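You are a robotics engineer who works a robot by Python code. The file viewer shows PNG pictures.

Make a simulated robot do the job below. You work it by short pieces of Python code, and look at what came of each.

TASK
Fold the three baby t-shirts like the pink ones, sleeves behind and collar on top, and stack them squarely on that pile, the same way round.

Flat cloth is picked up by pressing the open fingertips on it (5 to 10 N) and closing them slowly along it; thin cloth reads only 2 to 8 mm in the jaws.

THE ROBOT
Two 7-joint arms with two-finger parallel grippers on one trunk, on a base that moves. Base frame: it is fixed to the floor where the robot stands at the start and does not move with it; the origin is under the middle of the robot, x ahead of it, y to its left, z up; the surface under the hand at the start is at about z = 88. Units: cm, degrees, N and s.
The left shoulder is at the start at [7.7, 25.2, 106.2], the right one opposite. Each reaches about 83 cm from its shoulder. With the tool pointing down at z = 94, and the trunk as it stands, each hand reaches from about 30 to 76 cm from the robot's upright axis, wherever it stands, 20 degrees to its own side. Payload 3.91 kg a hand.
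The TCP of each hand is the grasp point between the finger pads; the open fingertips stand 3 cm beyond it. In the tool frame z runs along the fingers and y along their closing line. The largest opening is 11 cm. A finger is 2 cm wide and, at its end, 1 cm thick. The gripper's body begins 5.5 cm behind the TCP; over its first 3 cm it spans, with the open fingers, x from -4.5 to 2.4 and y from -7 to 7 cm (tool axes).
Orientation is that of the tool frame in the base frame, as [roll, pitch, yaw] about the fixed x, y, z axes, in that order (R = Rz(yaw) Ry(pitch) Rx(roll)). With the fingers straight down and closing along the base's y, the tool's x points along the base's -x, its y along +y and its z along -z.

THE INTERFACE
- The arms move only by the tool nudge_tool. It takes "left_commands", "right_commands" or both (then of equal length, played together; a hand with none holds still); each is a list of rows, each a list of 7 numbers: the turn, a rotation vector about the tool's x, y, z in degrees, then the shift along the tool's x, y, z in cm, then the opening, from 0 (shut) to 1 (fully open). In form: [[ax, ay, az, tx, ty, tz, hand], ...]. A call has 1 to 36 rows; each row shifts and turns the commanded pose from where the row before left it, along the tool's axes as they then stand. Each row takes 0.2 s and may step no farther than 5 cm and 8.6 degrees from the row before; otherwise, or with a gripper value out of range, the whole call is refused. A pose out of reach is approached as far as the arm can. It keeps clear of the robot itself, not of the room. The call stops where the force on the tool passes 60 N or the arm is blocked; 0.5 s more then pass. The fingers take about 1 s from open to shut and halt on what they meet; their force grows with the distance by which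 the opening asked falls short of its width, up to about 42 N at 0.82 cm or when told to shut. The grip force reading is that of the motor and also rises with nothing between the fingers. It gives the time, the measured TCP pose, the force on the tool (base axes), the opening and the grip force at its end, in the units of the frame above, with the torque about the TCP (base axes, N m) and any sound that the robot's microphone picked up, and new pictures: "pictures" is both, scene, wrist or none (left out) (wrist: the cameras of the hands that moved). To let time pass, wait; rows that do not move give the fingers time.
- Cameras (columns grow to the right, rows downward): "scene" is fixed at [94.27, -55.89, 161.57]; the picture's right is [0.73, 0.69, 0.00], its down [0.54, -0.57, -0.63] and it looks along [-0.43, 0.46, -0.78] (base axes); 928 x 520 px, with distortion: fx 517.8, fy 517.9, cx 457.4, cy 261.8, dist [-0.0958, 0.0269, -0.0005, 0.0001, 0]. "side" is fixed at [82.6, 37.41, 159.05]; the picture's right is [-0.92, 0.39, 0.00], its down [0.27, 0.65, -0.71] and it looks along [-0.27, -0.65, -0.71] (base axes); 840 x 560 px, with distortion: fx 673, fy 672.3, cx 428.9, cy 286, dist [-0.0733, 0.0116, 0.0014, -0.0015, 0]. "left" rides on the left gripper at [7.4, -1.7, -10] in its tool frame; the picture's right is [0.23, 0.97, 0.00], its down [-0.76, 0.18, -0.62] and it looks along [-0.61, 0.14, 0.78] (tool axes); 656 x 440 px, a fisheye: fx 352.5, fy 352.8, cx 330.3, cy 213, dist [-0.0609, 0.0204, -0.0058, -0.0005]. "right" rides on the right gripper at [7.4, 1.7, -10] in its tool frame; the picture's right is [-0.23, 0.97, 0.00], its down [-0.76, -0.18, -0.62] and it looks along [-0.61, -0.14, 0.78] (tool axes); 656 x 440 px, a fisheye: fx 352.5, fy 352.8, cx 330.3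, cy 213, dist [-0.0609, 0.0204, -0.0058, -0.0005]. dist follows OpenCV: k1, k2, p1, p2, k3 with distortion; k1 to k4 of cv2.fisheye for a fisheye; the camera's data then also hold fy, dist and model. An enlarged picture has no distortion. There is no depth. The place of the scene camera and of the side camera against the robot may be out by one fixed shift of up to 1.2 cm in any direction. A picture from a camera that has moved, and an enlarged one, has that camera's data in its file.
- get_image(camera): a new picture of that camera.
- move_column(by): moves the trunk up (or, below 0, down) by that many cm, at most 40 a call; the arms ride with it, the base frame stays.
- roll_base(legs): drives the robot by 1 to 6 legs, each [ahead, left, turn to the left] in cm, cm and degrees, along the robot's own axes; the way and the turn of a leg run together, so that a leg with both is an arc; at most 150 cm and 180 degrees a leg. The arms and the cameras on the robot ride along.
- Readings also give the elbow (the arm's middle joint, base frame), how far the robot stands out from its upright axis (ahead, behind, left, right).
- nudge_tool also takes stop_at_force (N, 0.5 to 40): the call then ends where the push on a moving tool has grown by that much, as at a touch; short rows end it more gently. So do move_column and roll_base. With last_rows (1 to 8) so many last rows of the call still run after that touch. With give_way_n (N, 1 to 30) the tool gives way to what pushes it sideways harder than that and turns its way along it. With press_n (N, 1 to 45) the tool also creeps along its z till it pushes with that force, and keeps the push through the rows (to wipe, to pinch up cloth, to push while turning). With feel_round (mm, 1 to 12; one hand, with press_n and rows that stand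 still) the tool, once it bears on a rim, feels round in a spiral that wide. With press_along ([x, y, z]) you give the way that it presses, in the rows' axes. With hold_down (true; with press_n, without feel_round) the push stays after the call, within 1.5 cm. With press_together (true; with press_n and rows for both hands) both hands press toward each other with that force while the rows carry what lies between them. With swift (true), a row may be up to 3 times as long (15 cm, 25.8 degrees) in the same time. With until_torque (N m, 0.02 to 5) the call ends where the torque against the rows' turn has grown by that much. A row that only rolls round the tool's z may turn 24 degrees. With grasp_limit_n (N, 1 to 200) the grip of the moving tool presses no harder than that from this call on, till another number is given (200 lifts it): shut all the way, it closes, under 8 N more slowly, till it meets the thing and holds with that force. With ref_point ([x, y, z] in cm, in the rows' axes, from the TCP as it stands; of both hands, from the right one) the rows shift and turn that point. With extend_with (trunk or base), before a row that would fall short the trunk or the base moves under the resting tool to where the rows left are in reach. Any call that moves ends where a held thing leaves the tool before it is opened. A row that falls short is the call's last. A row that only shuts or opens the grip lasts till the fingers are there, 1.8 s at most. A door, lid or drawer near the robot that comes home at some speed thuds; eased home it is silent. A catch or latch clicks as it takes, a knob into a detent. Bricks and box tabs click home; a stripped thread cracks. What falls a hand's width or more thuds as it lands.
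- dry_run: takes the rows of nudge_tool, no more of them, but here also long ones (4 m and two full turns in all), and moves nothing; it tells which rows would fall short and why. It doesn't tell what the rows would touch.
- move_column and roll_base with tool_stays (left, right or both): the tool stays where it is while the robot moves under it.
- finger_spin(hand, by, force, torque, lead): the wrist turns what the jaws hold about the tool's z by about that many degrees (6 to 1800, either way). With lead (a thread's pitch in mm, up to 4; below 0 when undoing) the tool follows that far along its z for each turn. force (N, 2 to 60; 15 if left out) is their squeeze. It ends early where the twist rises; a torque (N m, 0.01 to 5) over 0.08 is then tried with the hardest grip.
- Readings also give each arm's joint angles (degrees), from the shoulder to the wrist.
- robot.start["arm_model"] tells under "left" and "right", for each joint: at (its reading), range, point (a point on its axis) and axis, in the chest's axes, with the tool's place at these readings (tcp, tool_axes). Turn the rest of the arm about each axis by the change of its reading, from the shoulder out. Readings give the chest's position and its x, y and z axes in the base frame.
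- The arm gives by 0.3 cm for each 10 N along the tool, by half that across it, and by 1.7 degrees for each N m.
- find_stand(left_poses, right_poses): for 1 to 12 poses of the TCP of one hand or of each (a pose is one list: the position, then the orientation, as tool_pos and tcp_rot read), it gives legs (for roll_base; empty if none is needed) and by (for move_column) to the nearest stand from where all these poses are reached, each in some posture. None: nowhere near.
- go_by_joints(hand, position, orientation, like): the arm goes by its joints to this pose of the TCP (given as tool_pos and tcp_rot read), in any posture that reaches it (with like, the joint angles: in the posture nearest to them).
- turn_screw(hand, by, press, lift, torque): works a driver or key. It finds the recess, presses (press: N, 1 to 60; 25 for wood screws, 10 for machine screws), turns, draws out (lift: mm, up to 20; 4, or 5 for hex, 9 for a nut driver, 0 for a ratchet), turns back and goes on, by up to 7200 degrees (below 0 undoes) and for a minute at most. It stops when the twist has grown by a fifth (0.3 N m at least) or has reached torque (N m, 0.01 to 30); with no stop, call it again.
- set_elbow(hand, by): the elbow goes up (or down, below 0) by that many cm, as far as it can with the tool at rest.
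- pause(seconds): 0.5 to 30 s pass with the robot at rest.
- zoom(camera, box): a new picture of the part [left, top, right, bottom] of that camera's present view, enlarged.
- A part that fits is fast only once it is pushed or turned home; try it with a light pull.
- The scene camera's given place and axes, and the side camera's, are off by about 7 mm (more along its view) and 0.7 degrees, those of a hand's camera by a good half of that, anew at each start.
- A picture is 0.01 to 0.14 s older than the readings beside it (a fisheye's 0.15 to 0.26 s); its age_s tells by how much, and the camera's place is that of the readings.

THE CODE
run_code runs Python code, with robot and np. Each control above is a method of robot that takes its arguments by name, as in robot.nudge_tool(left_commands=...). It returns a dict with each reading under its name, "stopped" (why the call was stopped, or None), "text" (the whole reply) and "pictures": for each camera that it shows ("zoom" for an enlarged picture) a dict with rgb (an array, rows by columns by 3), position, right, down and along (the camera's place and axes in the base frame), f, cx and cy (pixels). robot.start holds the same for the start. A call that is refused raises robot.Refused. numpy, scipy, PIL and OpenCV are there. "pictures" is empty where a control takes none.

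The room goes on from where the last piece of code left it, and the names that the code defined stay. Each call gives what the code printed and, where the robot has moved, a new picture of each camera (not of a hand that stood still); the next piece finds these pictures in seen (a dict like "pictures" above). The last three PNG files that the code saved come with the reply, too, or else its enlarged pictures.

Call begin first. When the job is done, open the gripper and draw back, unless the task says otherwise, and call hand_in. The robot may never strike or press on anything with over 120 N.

Request:
begin()

```text
The code runs in /workdir/runs/start0.
time_s: 0.0
left_tool_pos: [50.92, 8.24, 115.11]
left_tcp_rot: [-180.0, 0.0, -179.8]
left_contact_force: [1.3, -0.7, -0.3]
left_moment: [0.03, 0.01, -0.01]
left_grip_width: 11.0
left_gripper_force: 0.1
left_joint angles: [146.3, 16.9, -75.7, 75.6, -71.1, 115.2, -114.0]
left_elbow: [37.07, 32.02, 120.32]
right_tool_pos: [30.82, -19.78, 120.75]
right_tcp_rot: [179.9, 0.1, -179.9]
right_contact_force: [1.3, -0.2, 0.7]
right_moment: [0.02, 0.01, -0.01]
right_grip_width: 10.99
right_gripper_force: 0.1
right_joint angles: [165.7, 44.0, -74.9, 111.4, -39.6, 115.2, -96.1]
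right_elbow: [26.04, -46.33, 124.6]
trunk travel left (down, up): [-32.5, 18.9]
robot x, y, heading: [0.21, 0.11, 0.2]
stands out: [55.9, 31.1, 39.6, 53.3]
chest position: [5.87, -0.08, 107.31]
chest axes: [[0.8457, 0.0, -0.5337], [0.0, 1.0, 0.0], [0.5337, 0.0, 0.8457]]
at 0 s; pictures: scene, right, left, side
```

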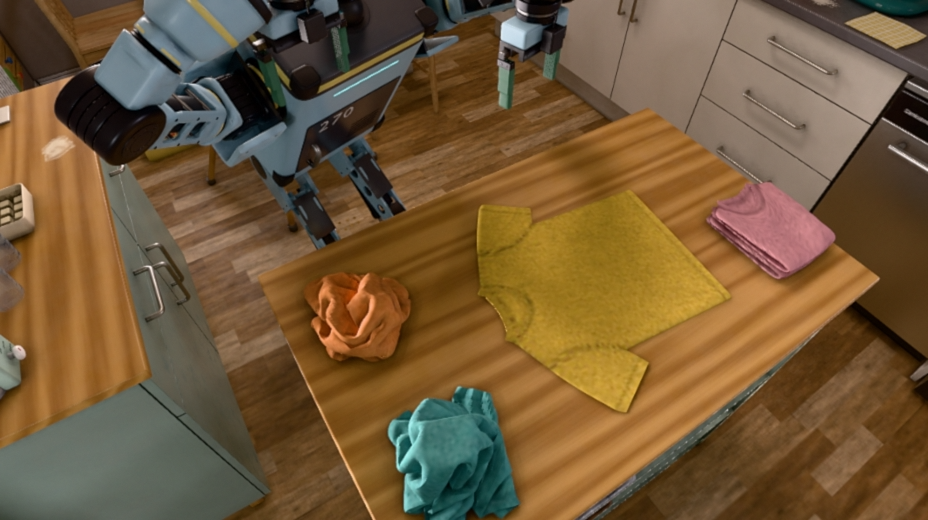

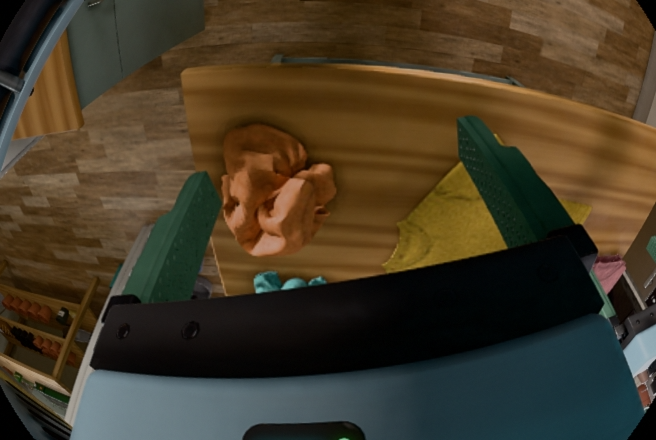

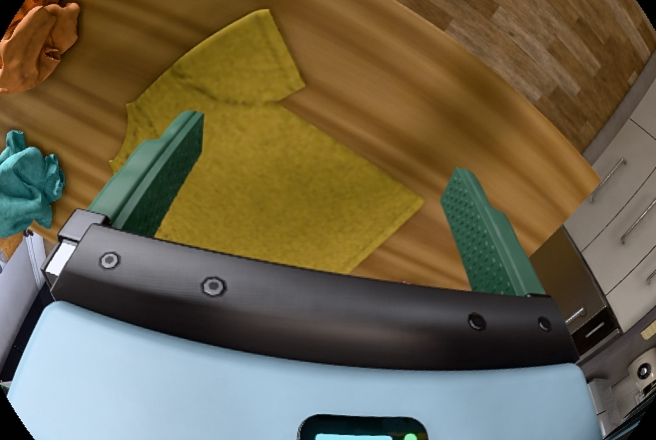

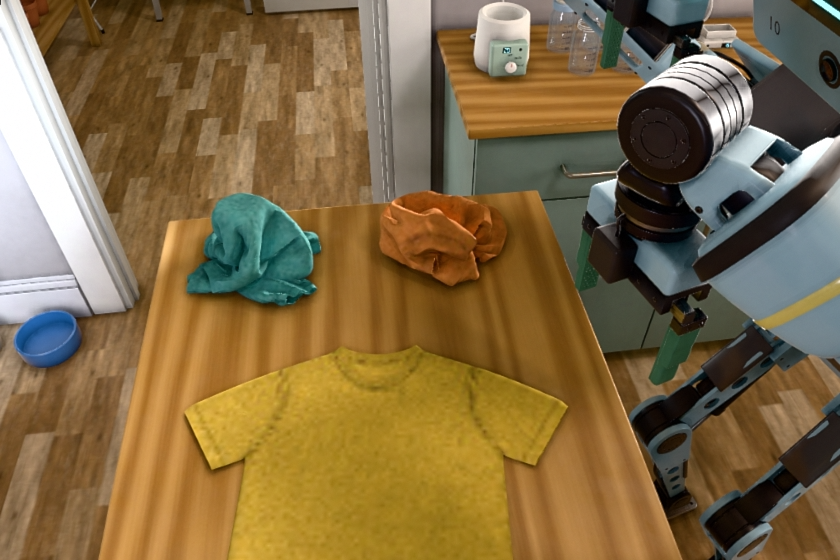

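```python
import cv2, json
from PIL import Image
print(robot.start.keys())
for k,v in robot.start['pictures'].items():
    print(k,{a:(b if a!='rgb' else b.shape) for a,b in v.items()})
print(robot.start['arm_model'])
r=robot.zoom(camera='scene',box=[690,160,860,300])
print({a:(b if a!='rgb' else b.shape) for a,b in r['pictures']['zoom'].items()})
r=robot.zoom(camera='scene',box=[450,170,760,430])
```

```text
dict_keys(['stopped', 'text', 'time_s', 'left_tool_pos', 'left_tcp_rot', 'left_contact_force', 'left_moment', 'left_grip_width', 'left_gripper_force', 'left_joint angles', 'left_elbow', 'right_tool_pos', 'right_tcp_rot', 'right_contact_force', 'right_moment', 'right_grip_width', 'right_gripper_force', 'right_joint angles', 'right_elbow', 'trunk travel left (down, up)', 'robot x, y, heading', 'stands out', 'chest position', 'chest axes', 'pictures', 'arm_model'])
scene {'position': array([ 94.27, -55.89, 161.57]), 'right': array([0.726 , 0.6877, 0.    ]), 'down': array([ 0.5358, -0.5656, -0.6269]), 'along': array([-0.4311,  0.4551, -0.7791]), 'f': 517.8, 'cx': 457.4, 'cy': 261.8, 'fy': 517.9, 'dist': array([-0.0958,  0.0269, -0.0005,  0.0001,  0.    ]), 'model': 'radial', 'age_s': 0.102, 'rgb': (520, 928, 3)}
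right {'position': array([ 23.29, -18.05, 130.69]), 'right': array([ 2.283e-01,  9.736e-01, -4.000e-04]), 'down': array([ 0.7609, -0.1782,  0.6239]), 'along': array([ 0.6073, -0.1428, -0.7815]), 'f': 352.5, 'cx': 330.3, 'cy': 213.0, 'fy': 352.8, 'dist': array([-0.0609,  0.0204, -0.0058, -0.0005]), 'model': 'fisheye', 'age_s': 0.21, 'rgb': (440, 656, 3)}
left {'position': array([ 43.66,   6.45, 125.07]), 'right': array([-0.2283,  0.9736,  0.0013]), 'down': array([0.7607, 0.1776, 0.6243]), 'along': array([ 0.6076,  0.1436, -0.7812]), 'f': 352.5, 'cx': 330.3, 'cy': 213.0, 'fy': 352.8, 'dist': array([-0.0609,  0.0204, -0.0058, -0.0005]), 'model': 'fisheye', 'age_s': 0.195, 'rgb': (440, 656, 3)}
side {'position': array([ 82.6 ,  37.41, 159.05]), 'right': array([-0.9223,  0.3866,  0.    ]), 'down': array([ 0.2732,  0.6519, -0.7074]), 'along': array([-0.2735, -0.6524, -0.7068]), 'f': 673.0, 'cx': 428.9, 'cy': 286.0, 'fy': 672.3, 'dist': array([-0.0733,  0.0116,  0.0014, -0.0015,  0.    ]), 'model': 'radial', 'age_s': 0.108, 'rgb': (560, 840, 3)}
{'left': {'at': [146.27, 16.86, -75.74, 75.6, -71.13, 115.16, -113.99], 'range': [[-66.0, 170.0], [-23.0, 147.0], [-147.0, 147.0], [2.0, 144.0], [-164.0, 164.0], [-115.0, 115.0], [-172.0, 172.0]], 'point': [[2.0, 18.2, 0.0], [2.0, 25.2, 0.0], [7.31, 28.1, 7.95], [19.54, 32.07, 27.6], [21.96, 25.48, 35.11], [23.73, 8.22, 46.74], [26.67, 8.22, 42.09]], 'axis': [[0.0, -1.0, 0.0], [-0.8316, 0.0, 0.5553], [-0.5314, -0.29, -0.7959], [0.8457, -0.2358, -0.4788], [-0.0849, 0.8262, -0.5569], [0.772, 0.4079, 0.4874], [-0.534, 0.0004, 0.8455]], 'slides': [False, False, False, False, False, False, False], 'tcp': [33.88, 8.22, 30.68], 'tool_axes': [[-0.8455, -0.0014, -0.534], [-0.001, 1.0, -0.0011], [0.534, -0.0004, -0.8455]]}, 'right': {'at': [165.73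, 44.03, -74.89, 111.45, -39.57, 115.16, -96.08], 'range': [[-66.0, 170.0], [-23.0, 147.0], [-147.0, 147.0], [2.0, 144.0], [-164.0, 164.0], [-115.0, 115.0], [-172.0, 172.0]], 'point': [[2.0, -18.2, 0.0], [2.0, -25.2, 0.0], [3.77, -32.14, 6.96], [7.63, -46.25, 25.33], [6.6, -38.58, 32.1], [3.55, -19.77, 40.67], [6.49, -19.77, 36.02]], 'axis': [[0.0, -1.0, 0.0], [0.9692, 0.0, -0.2464], [0.1772, -0.695, 0.6969], [-0.9803, -0.1875, 0.0623], [-0.1461, 0.9002, 0.4102], [-0.8403, 0.1059, -0.5317], [0.5346, -0.0005, -0.8451]], 'slides': [False, False, False, False, False, False, False], 'tcp': [13.7, -19.78, 24.61], 'tool_axes': [[-0.8451, -0.0001, -0.5346], [0.0002, 1.0, -0.0004], [0.5346, -0.0005, -0.8451]]}}
{'position': array([ 94.27, -55.89, 161.57]), 'right': array([0.726 , 0.6877, 0.    ]), 'down': array([ 0.5358, -0.5656, -0.6269]), 'along': array([-0.4311,  0.4551, -0.7791]), 'f': 1814.0, 'cx': -697.4, 'cy': 376.3, 'age_s': 0.102, 'rgb': (518, 928, 3)}
at 0 s; pictures: 002_zoom.png, 003_zoom.png
```

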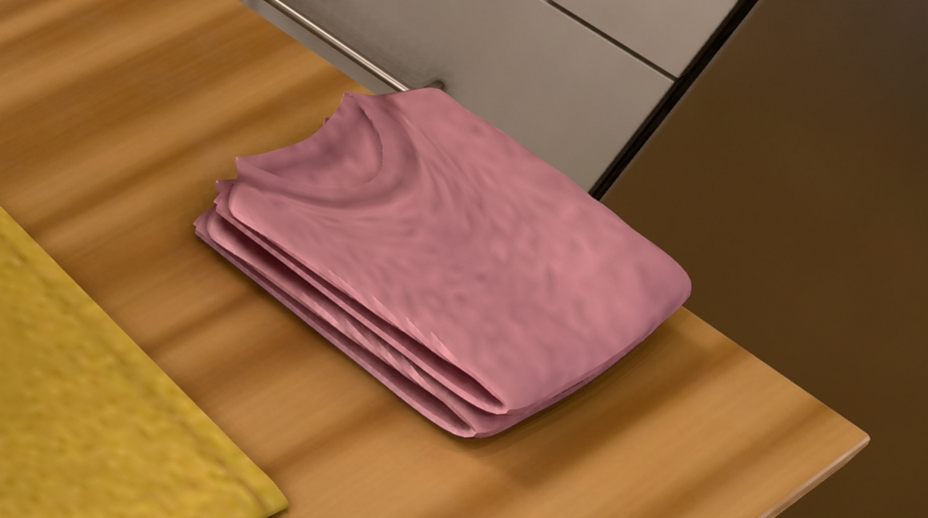

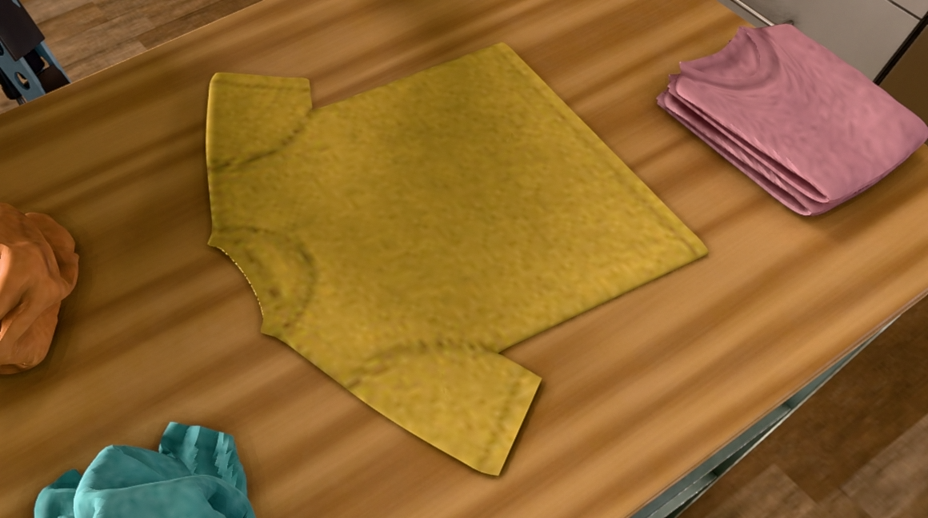

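```python
from scipy.spatial.transform import Rotation as Rot
from PIL import ImageDraw
TZ=88.0
def proj(c,P):
    P=np.asarray(P,float); sh=P.shape[:-1]; d=P.reshape(-1,3)-c['position']
    X=d@c['right'];Y=d@c['down'];Z=d@c['along']
    fy=c.get('fy',c['f']); m=c.get('model')
    if m=='fisheye':
        r=np.hypot(X,Y); th=np.arctan2(r,Z); k=c['dist']
        td=th*(1+k[0]*th**2+k[1]*th**4+k[2]*th**6+k[3]*th**8)
        s=td/np.maximum(r,1e-9); x=X*s;y=Y*s
        bad=th>1.35
    else:
        x=X/Z;y=Y/Z; bad=Z<=0
        if m=='radial':
            k1,k2,p1,p2,k3=c['dist']; r2=x*x+y*y; g=1+k1*r2+k2*r2*r2+k3*r2**3
            bad=bad|(r2>2)
            x,y=x*g+2*p1*x*y+p2*(r2+2*x*x), y*g+p1*(r2+2*y*y)+2*p2*x*y
    u=c['f']*x+c['cx'];v=fy*y+c['cy']
    u[bad]=-1e4;v[bad]=-1e4
    return np.stack([u,v],-1).reshape(*sh,2)
def ray(c,uv):
    K=np.array([[c['f'],0,c['cx']],[0,c.get('fy',c['f']),c['cy']],[0,0,1.]])
    p=np.array(uv,float).reshape(-1,1,2); m=c.get('model')
    if m=='fisheye': n=cv2.fisheye.undistortPoints(p,K,np.array(c['dist'],float))
    elif m=='radial': n=cv2.undistortPointsIter(p,K,np.array(c['dist'],float),None,None,(3,50,1e-9)) if hasattr(cv2,'undistortPointsIter') else cv2.undistortPoints(p,K,np.array(c['dist'],float))
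    else: n=cv2.undistortPoints(p,K,None)
    n=n.reshape(-1,2)
    d=n[:,:1]*c['right']+n[:,1:]*c['down']+c['along']
    return d/np.linalg.norm(d,axis=1,keepdims=True)
def pix(c,uv,z=None):
    z=TZ if z is None else z
    d=ray(c,uv); t=(z-c['position'][2])/d[:,2]
    return c['position']+d*t[:,None]
def tri(cs,uvs):
    A=np.zeros((3,3));b=np.zeros(3);ds=[]
    for c,uv in zip(cs,uvs):
        d=ray(c,uv)[0];M=np.eye(3)-np.outer(d,d);A+=M;b+=M@c['position'];ds.append(M)
    p=np.linalg.solve(A,b)
    return p,[float(np.linalg.norm(M@(p-c['position']))) for M,c in zip(ds,cs)]
def ortho(c,xr=(20,90),yr=(-55,65),z=None,s=8,grid=True):
    # up = +x , left = +y
    z=TZ if z is None else z
    xs=xr[1]-(np.arange(int((xr[1]-xr[0])*s))+.5)/s; ys=yr[1]-(np.arange(int((yr[1]-yr[0])*s))+.5)/s
    X,Y=np.meshgrid(xs,ys,indexing='ij'); uv=proj(c,np.stack([X,Y,np.full_like(X,z)],-1)).astype(np.float32)
    im=cv2.remap(np.ascontiguousarray(c['rgb']),uv[...,0],uv[...,1],cv2.INTER_CUBIC)
    if grid:
        ov=im.copy()
        st=10 if s<12 else 5
        for x in range(int(np.ceil(xr[0]/st))*st,int(xr[1])+1,st):
            v=int((xr[1]-x)*s);cv2.line(ov,(0,v),(im.shape[1],v),(255,255,255),1)
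        for y in range(int(np.ceil(yr[0]/st))*st,int(yr[1])+1,st):
            u=int((yr[1]-y)*s);cv2.line(ov,(u,0),(u,im.shape[0]),(255,255,255),1)
        im=cv2.addWeighted(im,.75,ov,.25,0)
        for x in range(int(np.ceil(xr[0]/st))*st,int(xr[1])+1,st):
            cv2.putText(im,str(x),(2,int((xr[1]-x)*s)-2),0,.4,(255,255,255),1,cv2.LINE_AA)
        for y in range(int(np.ceil(yr[0]/st))*st,int(yr[1])+1,st):
            cv2.putText(im,str(y),(int((yr[1]-y)*s)+2,12),0,.4,(255,255,255),1,cv2.LINE_AA)
    return im
def save(im,n): Image.fromarray(im).save(n+'.png')
S0=robot.start['pictures']
save(ortho(S0['scene']),'o_scene');save(ortho(S0['side']),'o_side');save(ortho(S0['left']),'o_left')
```

```text
at 0 s; pictures: o_scene.png, o_side.png, o_left.png
```

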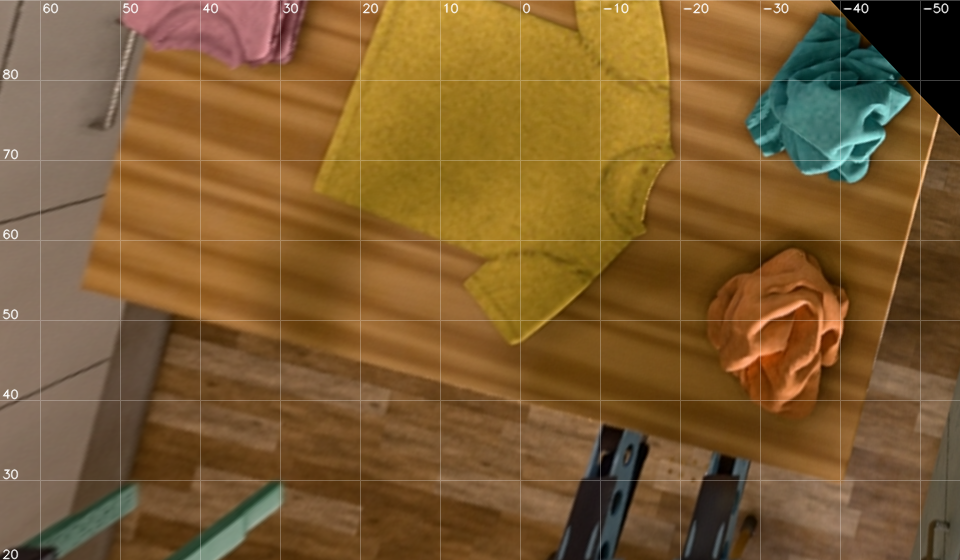

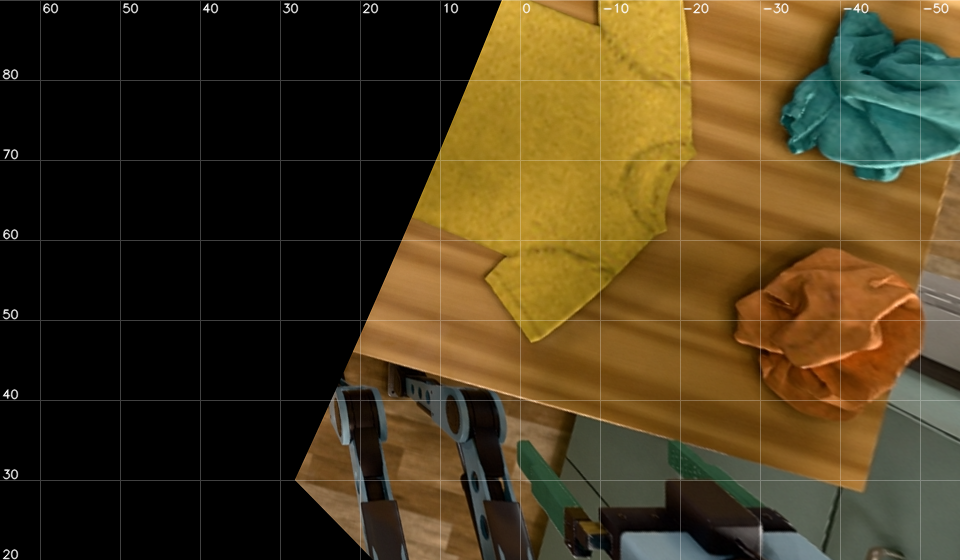

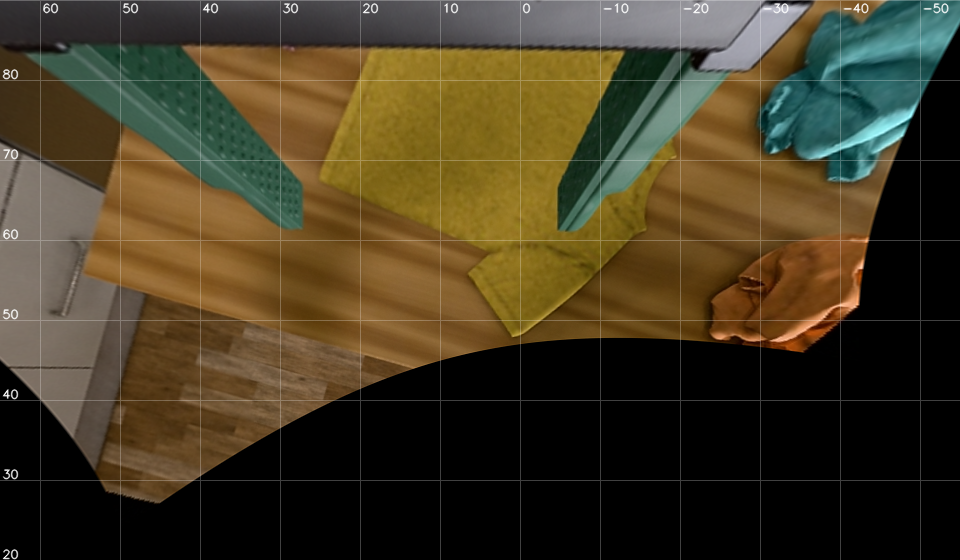

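```python
save(ortho(S0['scene'],xr=(25,125),yr=(-65,60),s=8),'o_scene');save(ortho(S0['side'],xr=(25,125),yr=(-65,60),s=8),'o_side')
sc,sd,lc,rc=S0['scene'],S0['side'],S0['left'],S0['right']
print('table corners',pix(sc,[(260,278),(649,108),(880,279)]).round(1),pix(sd,[(538,191),(168,221)]).round(1))
print('corner',tri([sc,sd],[(260,278),(538,191)]),tri([sc,rc],[(260,278),(181,70)]))
print('sleeve',tri([sc,sd],[(481,205),(568,406)]),tri([sc,lc],[(481,205),(268,9)]))
print('sleeve2',tri([sc,sd],[(627,413),(184,411)]))
print('hem',tri([sc,lc],[(630,190),(424,202)]))
```

```text
table corners [[ 30.3 -40.1  88. ]
 [ 54.4  54.8  88. ]
 [114.1  38.6  88. ]] [[ 28.4 -42.5  88. ]
 [ 89.4 -59.3  88. ]]
corner (array([ 30.43227953, -40.3523134 ,  89.35506904]), [0.792055339143834, 0.7920553391438436]) (array([ 28.97609695, -39.94463893,  86.63009119]), [0.16252166693555292, 0.16252166693555747])
sleeve (array([48.03421749, -0.40539269, 89.74591864]), [0.03603048000761472, 0.03603048000759493]) (array([47.57179733,  0.77998452, 88.50613909]), [0.3769281360609965, 0.376928136060994])
sleeve2 (array([ 92.13121777, -17.72073708,  90.19238232]), [0.041740274056826225, 0.04174027405685527])
hem (array([66.92195134, 24.47920779, 89.19495018]), [0.08020895775190665, 0.08020895775190037])
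at 0 s; pictures: o_scene.png, o_side.png
```

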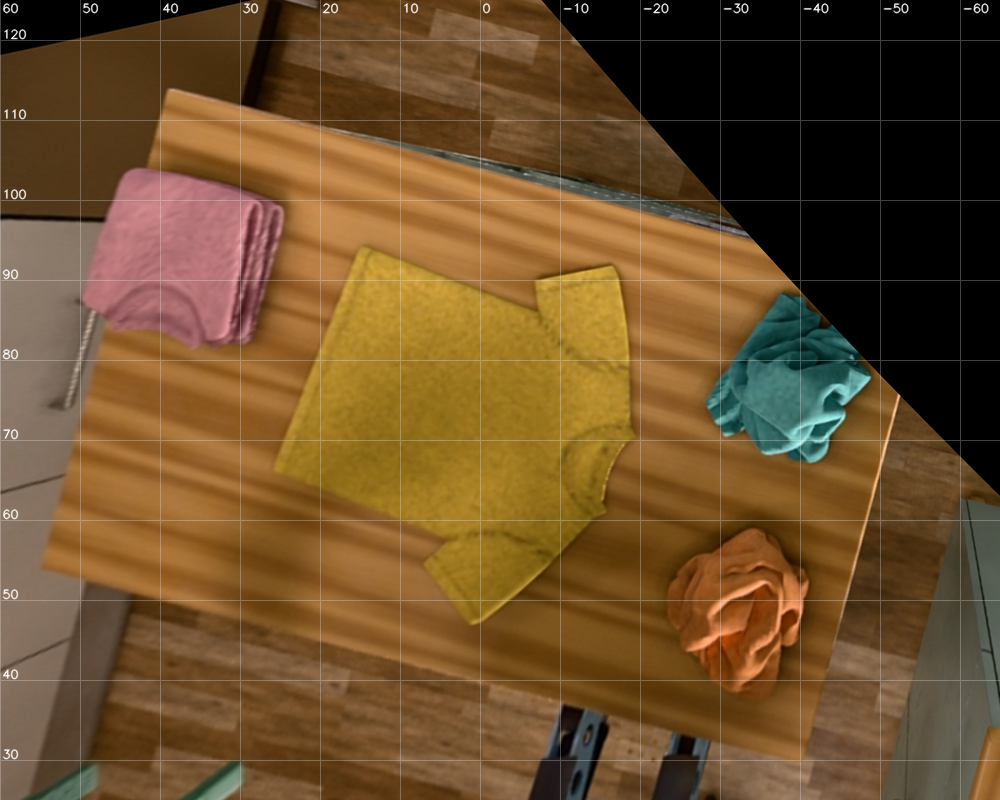

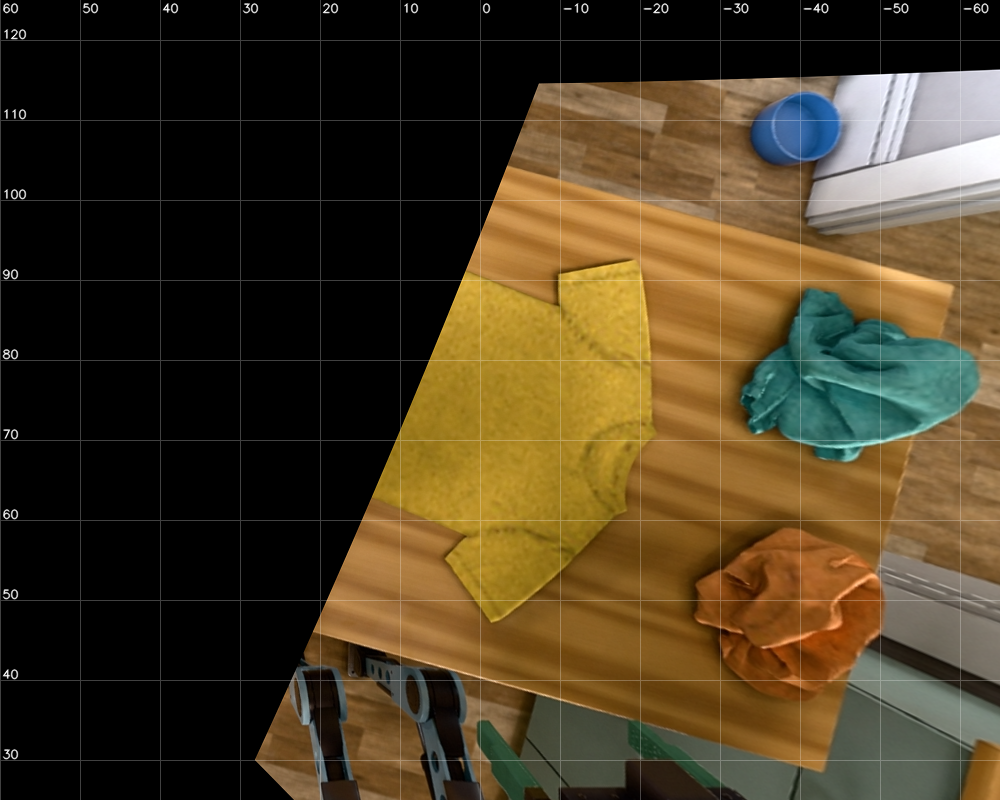

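```python
import datetime
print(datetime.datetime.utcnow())
r=robot.zoom(camera='side',box=[310,320,450,410])
r=robot.zoom(camera='scene',box=[270,240,450,380])
r=robot.zoom(camera='scene',box=[360,375,560,520])
r=robot.pause(seconds=0.5); print(r['text'])
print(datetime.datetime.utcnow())
```

```text
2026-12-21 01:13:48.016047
time_s: 0.5
left_tool_pos: [50.92, 8.23, 115.12]
left_tcp_rot: [-180.0, 0.0, -179.8]
left_contact_force: [0.5, 0.4, -0.8]
left_mean force: [0.17, -0.1, 0.11]
left_moment: [0.0, 0.01, -0.01]
left_grip_width: 11.0
left_gripper_force: 0.1
left_joint angles: [146.3, 16.9, -75.7, 75.6, -71.1, 115.2, -114.0]
left_elbow: [37.07, 32.02, 120.32]
right_tool_pos: [30.82, -19.78, 120.76]
right_tcp_rot: [179.9, 0.1, -179.9]
right_contact_force: [-0.1, -0.5, 0.6]
right_mean force: [-0.01, -0.03, -0.03]
right_moment: [-0.02, 0.0, -0.02]
right_grip_width: 10.99
right_gripper_force: 0.1
right_joint angles: [165.7, 44.0, -74.9, 111.4, -39.6, 115.2, -96.1]
right_elbow: [26.04, -46.33, 124.6]
trunk travel left (down, up): [-32.5, 18.9]
robot x, y, heading: [0.21, 0.11, 0.2]
stands out: [55.9, 31.1, 39.6, 53.3]
chest position: [5.87, -0.08, 107.31]
chest axes: [[0.8457, 0.0, -0.5337], [0.0, 1.0, 0.0], [0.5337, 0.0, 0.8457]]
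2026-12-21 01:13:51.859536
at 1 s; pictures: scene, side, 004_zoom.png, 005_zoom.png, 006_zoom.png
```

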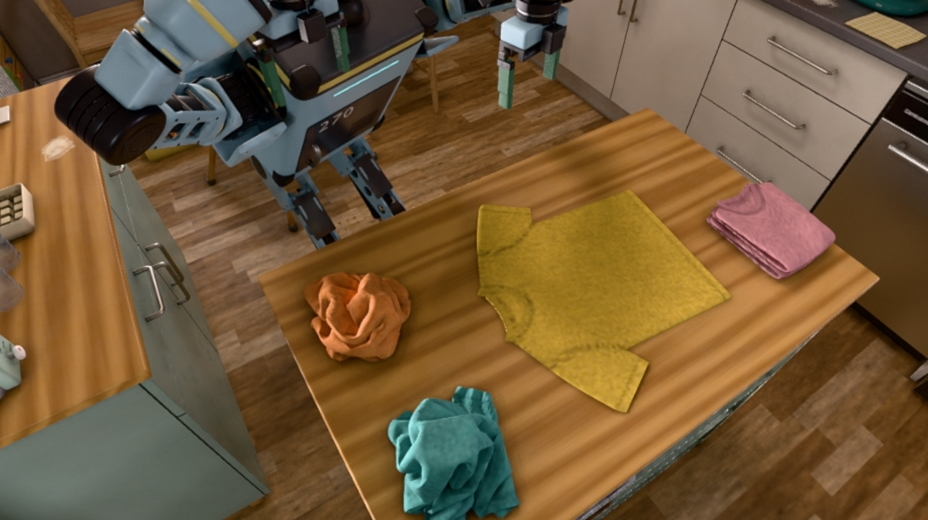

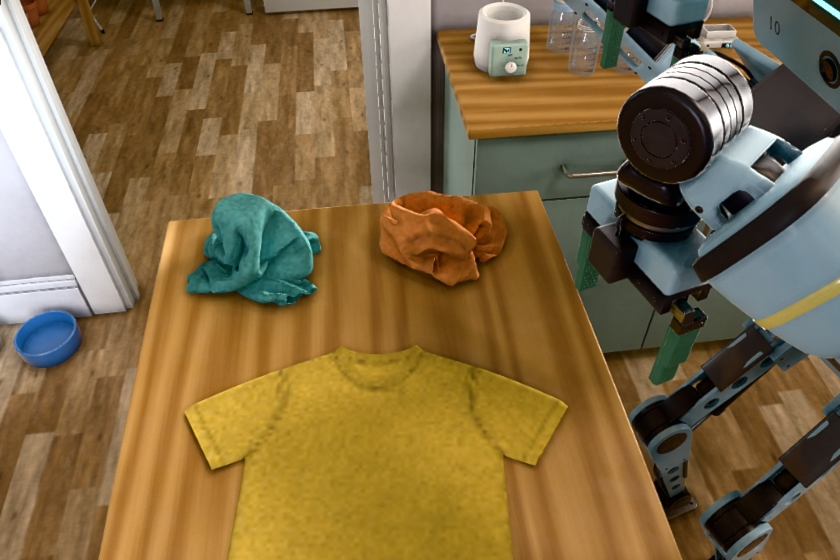

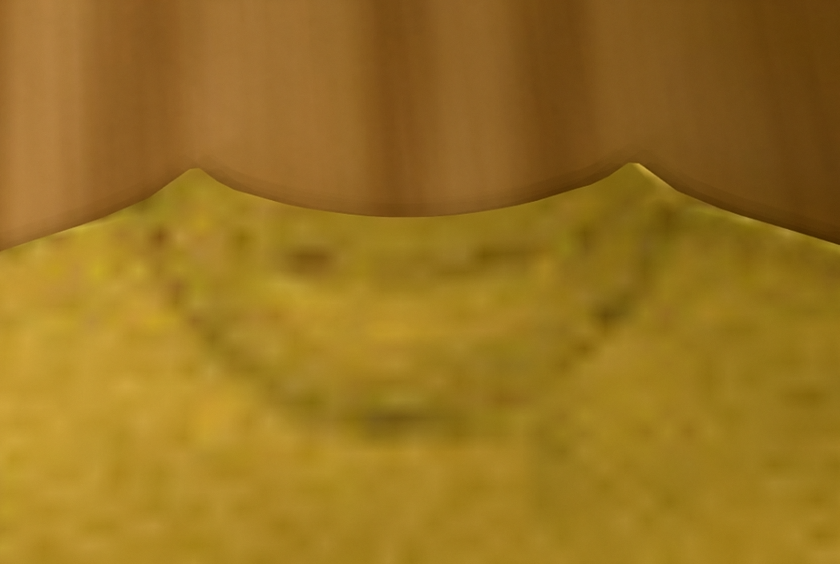

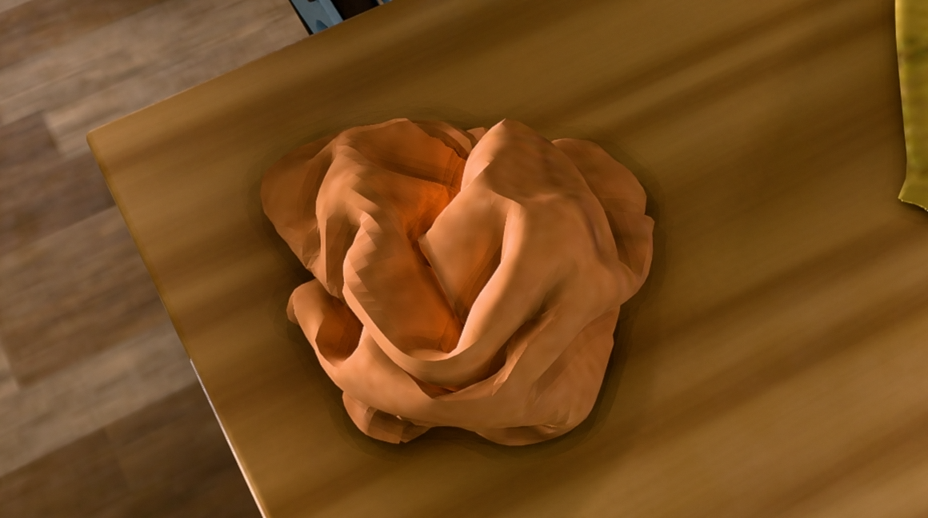

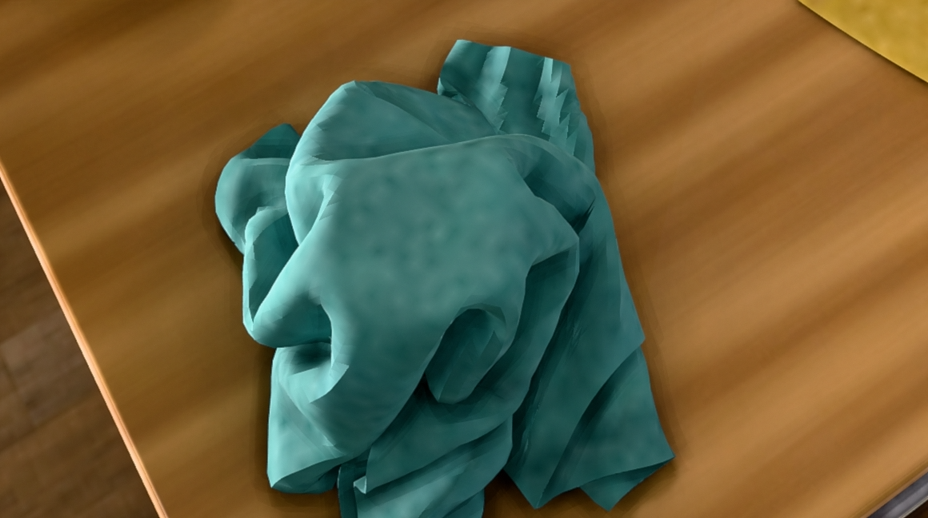

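```python
A=np.radians(14.5)
RT=Rot.from_euler('z',-A).as_matrix()   # table frame -> base frame
def T2B(p): return np.asarray(p,float)@RT.T
def B2T(p): return np.asarray(p,float)@RT
ST={'r':r}
G={'left':1.0,'right':1.0}
HN={'L':'left','R':'right','left':'left','right':'right'}
def upd(r):
    if 'left_tool_pos' in r and 'right_tool_pos' in r: ST['r']=r
    else:
        d=dict(ST['r']); d.update(r); ST['r']=d
    return r
def pose(h):
    h=HN[h];r=ST['r']
    return B2T(r[h+'_tool_pos']), RT.T@Rot.from_euler('xyz',r[h+'_tcp_rot'],degrees=True).as_matrix()
def ori(yaw=0,tilt=0,tdir=0):
    # fingers down; yaw 0: closing along v, camera toward the robot. tilt: fingers lean toward heading tdir
    R=Rot.from_euler('z',yaw,degrees=True).as_matrix()@np.diag([-1.,1,-1])
    ax=np.array([np.sin(np.radians(tdir)),-np.cos(np.radians(tdir)),0])
    return Rot.from_rotvec(ax*np.radians(tilt)).as_matrix()@R
def tip(h):
    p,R=pose(h); return p+3*R[:,2]
def show(r=None):
    r=r or ST['r']
    if r.get('stopped'): print('STOPPED:',r['stopped'])
    for h in('left','right'):
        p,R=pose(h); rr=ST['r']
        print(h[0].upper(),'tip',tip(h).round(2),'z',R[:,2].round(2),'y',R[:,1].round(2),'F',B2T(rr[h+'_contact_force']).round(1),'w',rr[h+'_grip_width'],'gf',rr[h+'_gripper_force'],'q',np.round(rr[h+'_joint angles']).astype(int).tolist(),'elb',B2T(rr[h+'_elbow']).round(0))
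def base():
    r=ST['r'];x,y,h=r['robot x, y, heading']
    print('base(T)',B2T([x,y,0])[:2].round(1),'head',round(h+np.degrees(A),1),'chest',B2T(r['chest position']).round(1),r['chest axes'][0],'trunk',r['trunk travel left (down, up)'],'out',r['stands out'])
    return np.r_[B2T([x,y,0])[:2],h+np.degrees(A)]
def notes(r):
    for l in r['text'].split('\n'):
        k=l.split(':')[0]
        if k not in r and l.strip(): print('  >>',l)
def tcam(c):
    d=dict(c)
    for k in('position','right','down','along'): d[k]=B2T(c[k])
    return d
r=upd(robot.move_column(by=15)); show(); base(); notes(r)
r=upd(robot.roll_base(legs=[[0,0,-14.7]])); show(); base(); notes(r)
```

```text
L tip [ 47.69  20.81 127.04] z [-0. -0. -1.] y [-0.25  0.97 -0.  ] F [-0.  -0.2 -0.4] w 11.0 gf 0.1 q [129, 13, -77, 64, -76, 115, -123] elb [ 25.  37. 135.]
R tip [ 34.87 -11.41 132.72] z [-0. -0. -1.] y [-0.25  0.97 -0.  ] F [-0.2  1.   0.5] w 10.99 gf 0.1 q [148, 43, -78, 107, -46, 115, -102] elb [ 34. -38. 140.]
base(T) [0.2 0.2] head 14.7 chest [  1.6   0.4 122.6] [0.9585, 0.0, -0.2852] trunk [-47.5, 3.9] out [56.3, 28.0, 37.3, 52.7]
L tip [ 51.2    8.22 127.  ] z [ 0. -0. -1.] y [-0.  1. -0.] F [0.  0.6 0.2] w 11.0 gf 0.1 q [129, 13, -77, 64, -76, 115, -123] elb [ 34.  30. 136.]
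R tip [ 30.77 -19.75 132.69] z [ 0. -0. -1.] y [ 0.  1. -0.] F [ 0.2  1.5 -0.6] w 10.99 gf 0.0 q [148, 43, -78, 107, -46, 115, -102] elb [ 23. -46. 140.]
base(T) [-0.1  0.1] head 0.0 chest [1.600e+00 1.000e-01 1.224e+02] [0.9278, -0.2414, -0.2844] trunk [-47.3, 4.1] out [56.2, 28.0, 37.4, 52.6]
at 4 s; pictures: scene, right, left, side
```

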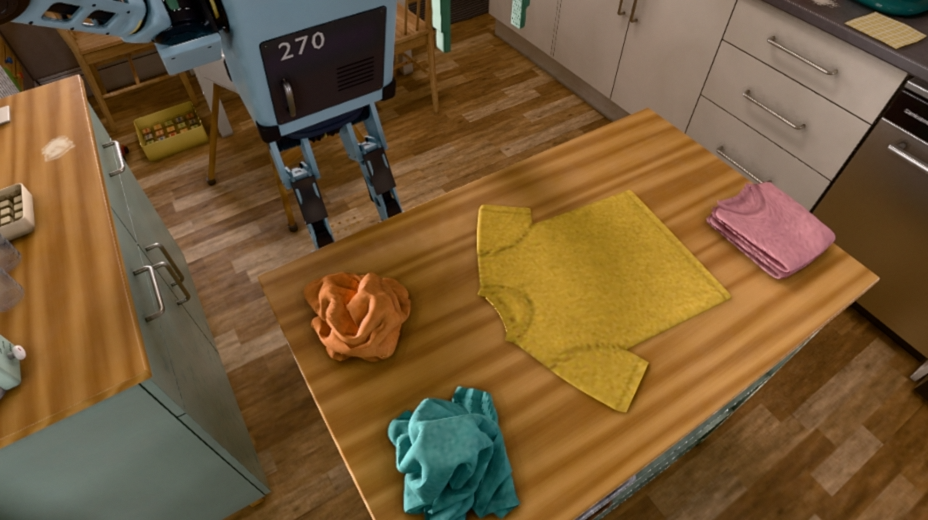

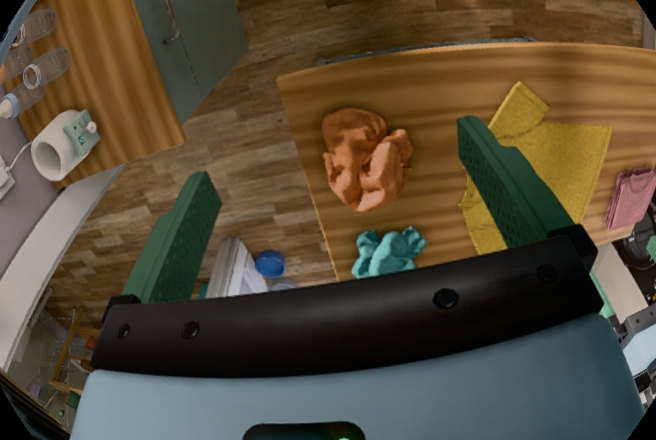

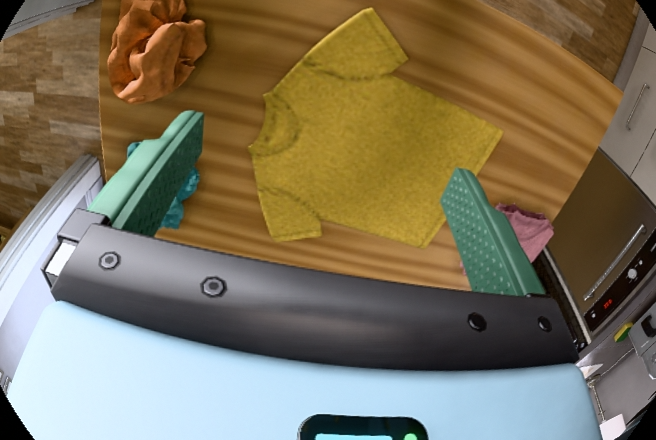

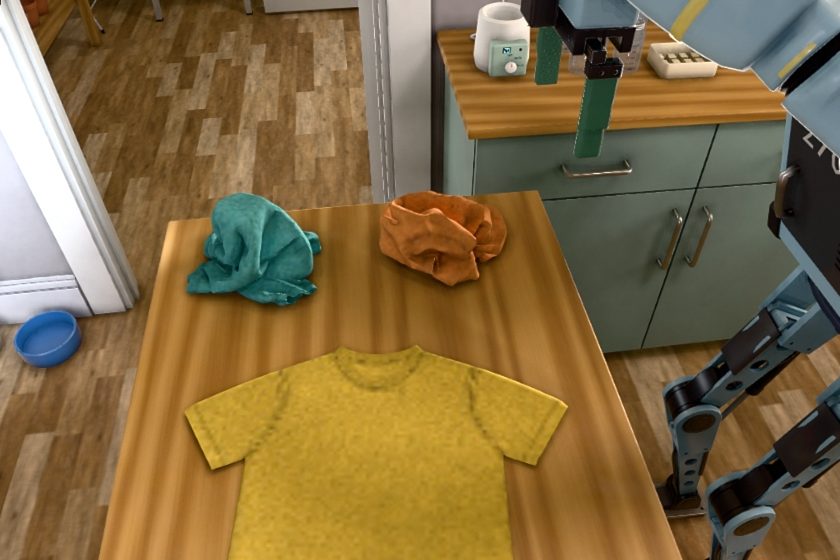

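```python
from scipy.spatial.transform import Slerp
def _row(p0,R0,p1,R1,g):
    return [float(x) for x in np.r_[Rot.from_matrix(R0.T@R1).as_rotvec(degrees=True),R0.T@(p1-p0),g]]
def plan(L=None,R=None,step=4.0,astep=7.5):
    """L,R: list of waypoints (tip position, rotation or None, grip or None); equal length. Tips move straight."""
    W={h:w for h,w in(('left',L),('right',R)) if w is not None}
    for h in W:
        if isinstance(W[h],tuple): W[h]=[W[h]]
    n=len(next(iter(W.values()))); assert all(len(w)==n for w in W.values())
    cur={h:(tip(h),pose(h)[1],G[h]) for h in W}; rows={h:[] for h in W}
    for i in range(n):
        tg={};k=1
        for h in W:
            w=tuple(W[h][i])+(None,None); t0,R0,g0=cur[h]
            t1=t0 if w[0] is None else np.array(w[0],float); R1=R0 if w[1] is None else w[1]; g1=g0 if w[2] is None else w[2]
            tg[h]=(t1,R1,g1)
            ang=np.degrees(Rot.from_matrix(R0.T@R1).magnitude())
            k=max(k,int(np.ceil(np.linalg.norm(t1-t0)/step-1e-6)),int(np.ceil(ang/astep-1e-6)))
        for h in W:
            t0,R0,g0=cur[h];t1,R1,g1=tg[h]; rv=Rot.from_matrix(R0.T@R1).as_rotvec()
            pp,RR=t0-3*R0[:,2],R0
            for j in range(1,k+1):
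                s=j/k;Rj=R0@Rot.from_rotvec(rv*s).as_matrix();pj=t0+(t1-t0)*s-3*Rj[:,2]
                rows[h].append(_row(pp,RR,pj,Rj,g0+(g1-g0)*s));pp,RR=pj,Rj
            cur[h]=tg[h]
    return rows,cur
def mv(L=None,R=None,step=4.0,astep=7.5,quiet=False,**kw):
    rows,cur=plan(L,R,step,astep)
    n=len(next(iter(rows.values())))
    for i in range(0,n,36):
        r=upd(robot.nudge_tool(**{h+'_commands':rows[h][i:i+36] for h in rows},**kw))
        for h in rows: G[h]=rows[h][min(i+35,n-1)][6]
        notes(r)
        if r['stopped']: break
    for h in rows:
        e=np.linalg.norm(tip(h)-cur[h][0]); a=np.degrees(Rot.from_matrix(pose(h)[1].T@cur[h][1]).magnitude())
        if (e>0.5 or a>2) and not r['stopped'] and 'press_n' not in kw: print('  !! %s off by %.1f cm %.1f deg'%(h,e,a))
    if not quiet: show(r)
    elif r['stopped']: print('STOPPED:',r['stopped'])
    return r
def dry(L=None,R=None):
    rows,cur=plan(L,R,step=15,astep=30)
    r=robot.dry_run(**{h+'_commands':rows[h] for h in rows}); print(r['text']); return r
r=mv(L=((55,25,110),ori(0)),R=((52,-12,112),ori(0)))
print(r['text'])
```

```text
L tip [ 54.96  25.05 110.11] z [ 0. -0. -1.] y [-0.  1. -0.] F [ 0.2 -0.3  0.2] w 11.0 gf 0.0 q [121, 38, -98, 81, -78, 94, -138] elb [ 30.  44. 129.]
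R tip [ 52.03 -11.9  112.07] z [-0.  0. -1.] y [0. 1. 0.] F [ 0.1  0.1 -0.7] w 10.99 gf 0.1 q [122, 25, -95, 83, -75, 94, -122] elb [ 33. -36. 131.]
time_s: 6.4
left_tool_pos: [59.48, 10.49, 113.11]
left_tcp_rot: [-180.0, 0.0, 165.6]
left_contact_force: [0.1, -0.3, 0.2]
left_moment: [0.01, 0.03, 0.02]
left_grip_width: 11.0
left_gripper_force: 0.0
left_joint angles: [120.9, 38.4, -97.5, 81.1, -78.5, 93.9, -137.6]
left_elbow: [40.2, 34.66, 129.4]
right_tool_pos: [47.4, -24.56, 115.07]
right_tcp_rot: [179.9, -0.1, 165.3]
right_contact_force: [0.1, 0.1, -0.7]
right_moment: [0.01, -0.01, 0.0]
right_grip_width: 10.99
right_gripper_force: 0.1
right_joint angles: [122.3, 24.7, -95.1, 83.0, -75.0, 93.7, -121.9]
right_elbow: [23.14, -43.63, 131.18]
left joints allow a turn about the tool's z of: [30.0, -320.0]
right joints allow a turn about the tool's z of: [310.0, -50.0]
trunk travel left (down, up): [-47.3, 4.1]
robot x, y, heading: [-0.08, 0.17, -14.5]
stands out: [60.1, 28.0, 50.8, 43.3]
chest position: [1.36, -0.28, 123.0]
chest axes: [[0.9318, -0.2429, -0.2696], [0.2522, 0.9677, -0.0002], [0.261, -0.0678, 0.963]]
at 6 s; pictures: scene, right, left, side
```

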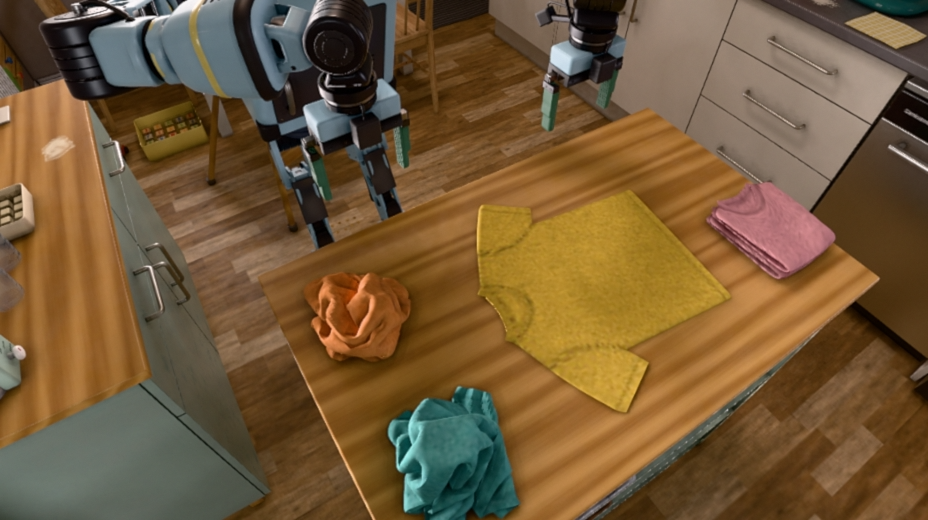

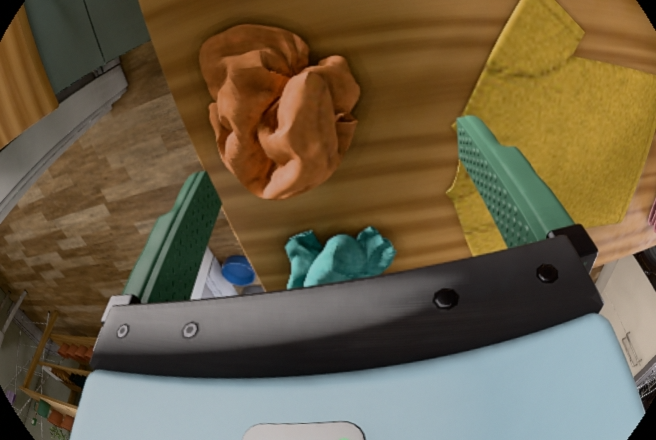

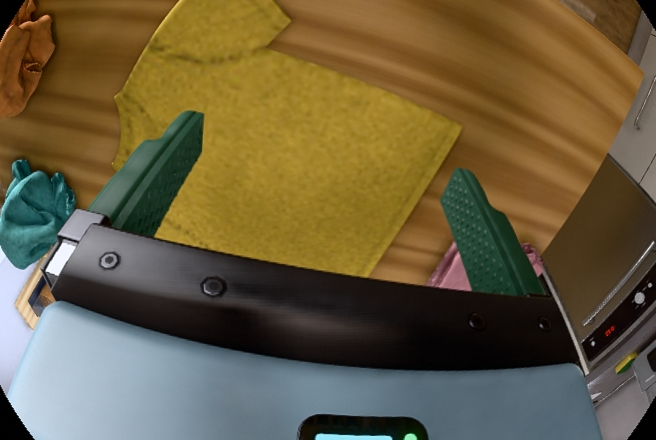

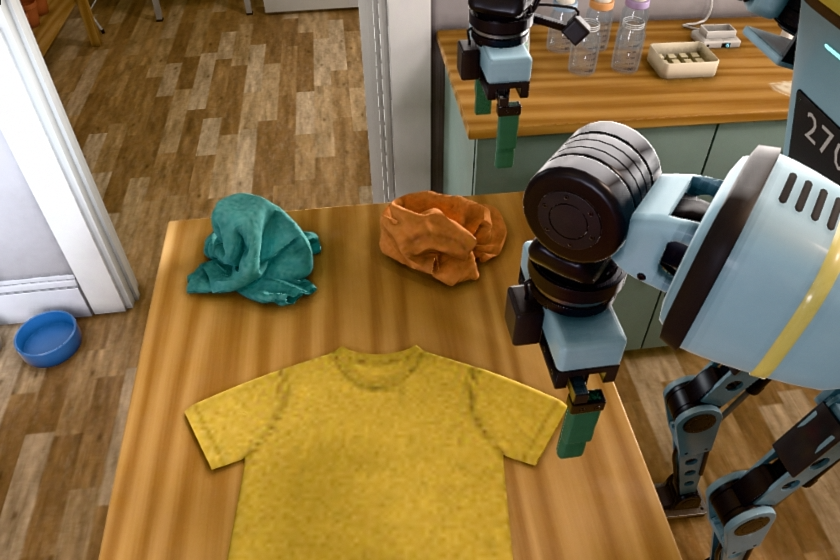

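```python
mv(L=((47,30,92),None,0),R=((52,-1,92),None,0),quiet=True)
r=mv(L=((47,30,86.5),),step=0.4,stop_at_force=3)
r=mv(R=((52,-1,86.5),),step=0.4,stop_at_force=3)
CAL=[]
def ztip(h,cam,half=30):
    c=tcam(S0[cam]); uv=proj(c,tip(h)); 
    asp=c['rgb'].shape[0]/c['rgb'].shape[1]
    box=[int(uv[0]-half),int(uv[1]-half*asp),int(uv[0]+half),int(uv[1]+half*asp)]
    z=tcam(robot.zoom(camera=cam,box=box)['pictures']['zoom'])
    im=z['rgb'].copy(); p,R=pose(h); t=tip(h)
    for sx in(-1,1):
        for sy in(-1,1):
            q=proj(z,t+R[:,0]*sx+R[:,1]*sy); cv2.circle(im,tuple(int(a) for a in q),3,(255,0,0),-1)
    CAL.append((h,cam,t,R,z)); return im
ims=[ztip(h,c,70) for c in('scene','side') for h in('left','right')]
save(np.vstack(ims[:2]),'a');save(np.vstack(ims[2:]),'b')
```

```text
STOPPED: stopped in row 12 (left hand): the force on the tool changed by as much as was asked; the commanded pose now lies on the row's line, as far along as the tool got
L tip [47.04 29.9  88.04] z [-0.    0.01 -1.  ] y [0.   1.   0.01] F [-0.4 -0.9  0.9] w 0.0 gf 32.3 q [102, 52, -107, 100, -96, 71, -131] elb [ 26.  50. 120.]
R tip [51.92 -1.13 92.  ] z [ 0. -0. -1.] y [ 0.  1. -0.] F [0.3 0.8 0.4] w 0.01 gf 31.6 q [104, 8, -104, 73, -87, 77, -115] elb [ 37. -27. 121.]
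STOPPED: stopped in row 13 (right hand): the force on the tool changed by as much as was asked; the commanded pose now lies on the row's line, as far along as the tool got
L tip [47.06 29.89 88.04] z [-0.    0.01 -1.  ] y [0.   1.   0.01] F [-0.4 -0.5  0.1] w 0.0 gf 32.2 q [102, 53, -106, 101, -96, 72, -131] elb [ 26.  50. 120.]
R tip [51.96 -1.12 88.1 ] z [ 0. -0. -1.] y [ 0.  1. -0.] F [-0.   0.5  0. ] w 0.01 gf 31.2 q [101, 7, -105, 70, -90, 74, -116] elb [ 36. -26. 119.]
Traceback (most recent call last):
  File "code7", line 16, in <module>
    ims=[ztip(h,c,70) for c in('scene','side') for h in('left','right')]
         ~~~~^^^^^^^^
  File "code7", line 10, in ztip
    z=tcam(robot.zoom(camera=cam,box=box)['pictures']['zoom'])
           ~~~~~~~~~~^^^^^^^^^^^^^^^^^^^^
Refused: 600 is not a number from 0 to 560
at 14 s; pictures: scene, right, left, side, 017_zoom.png, 018_zoom.png
```

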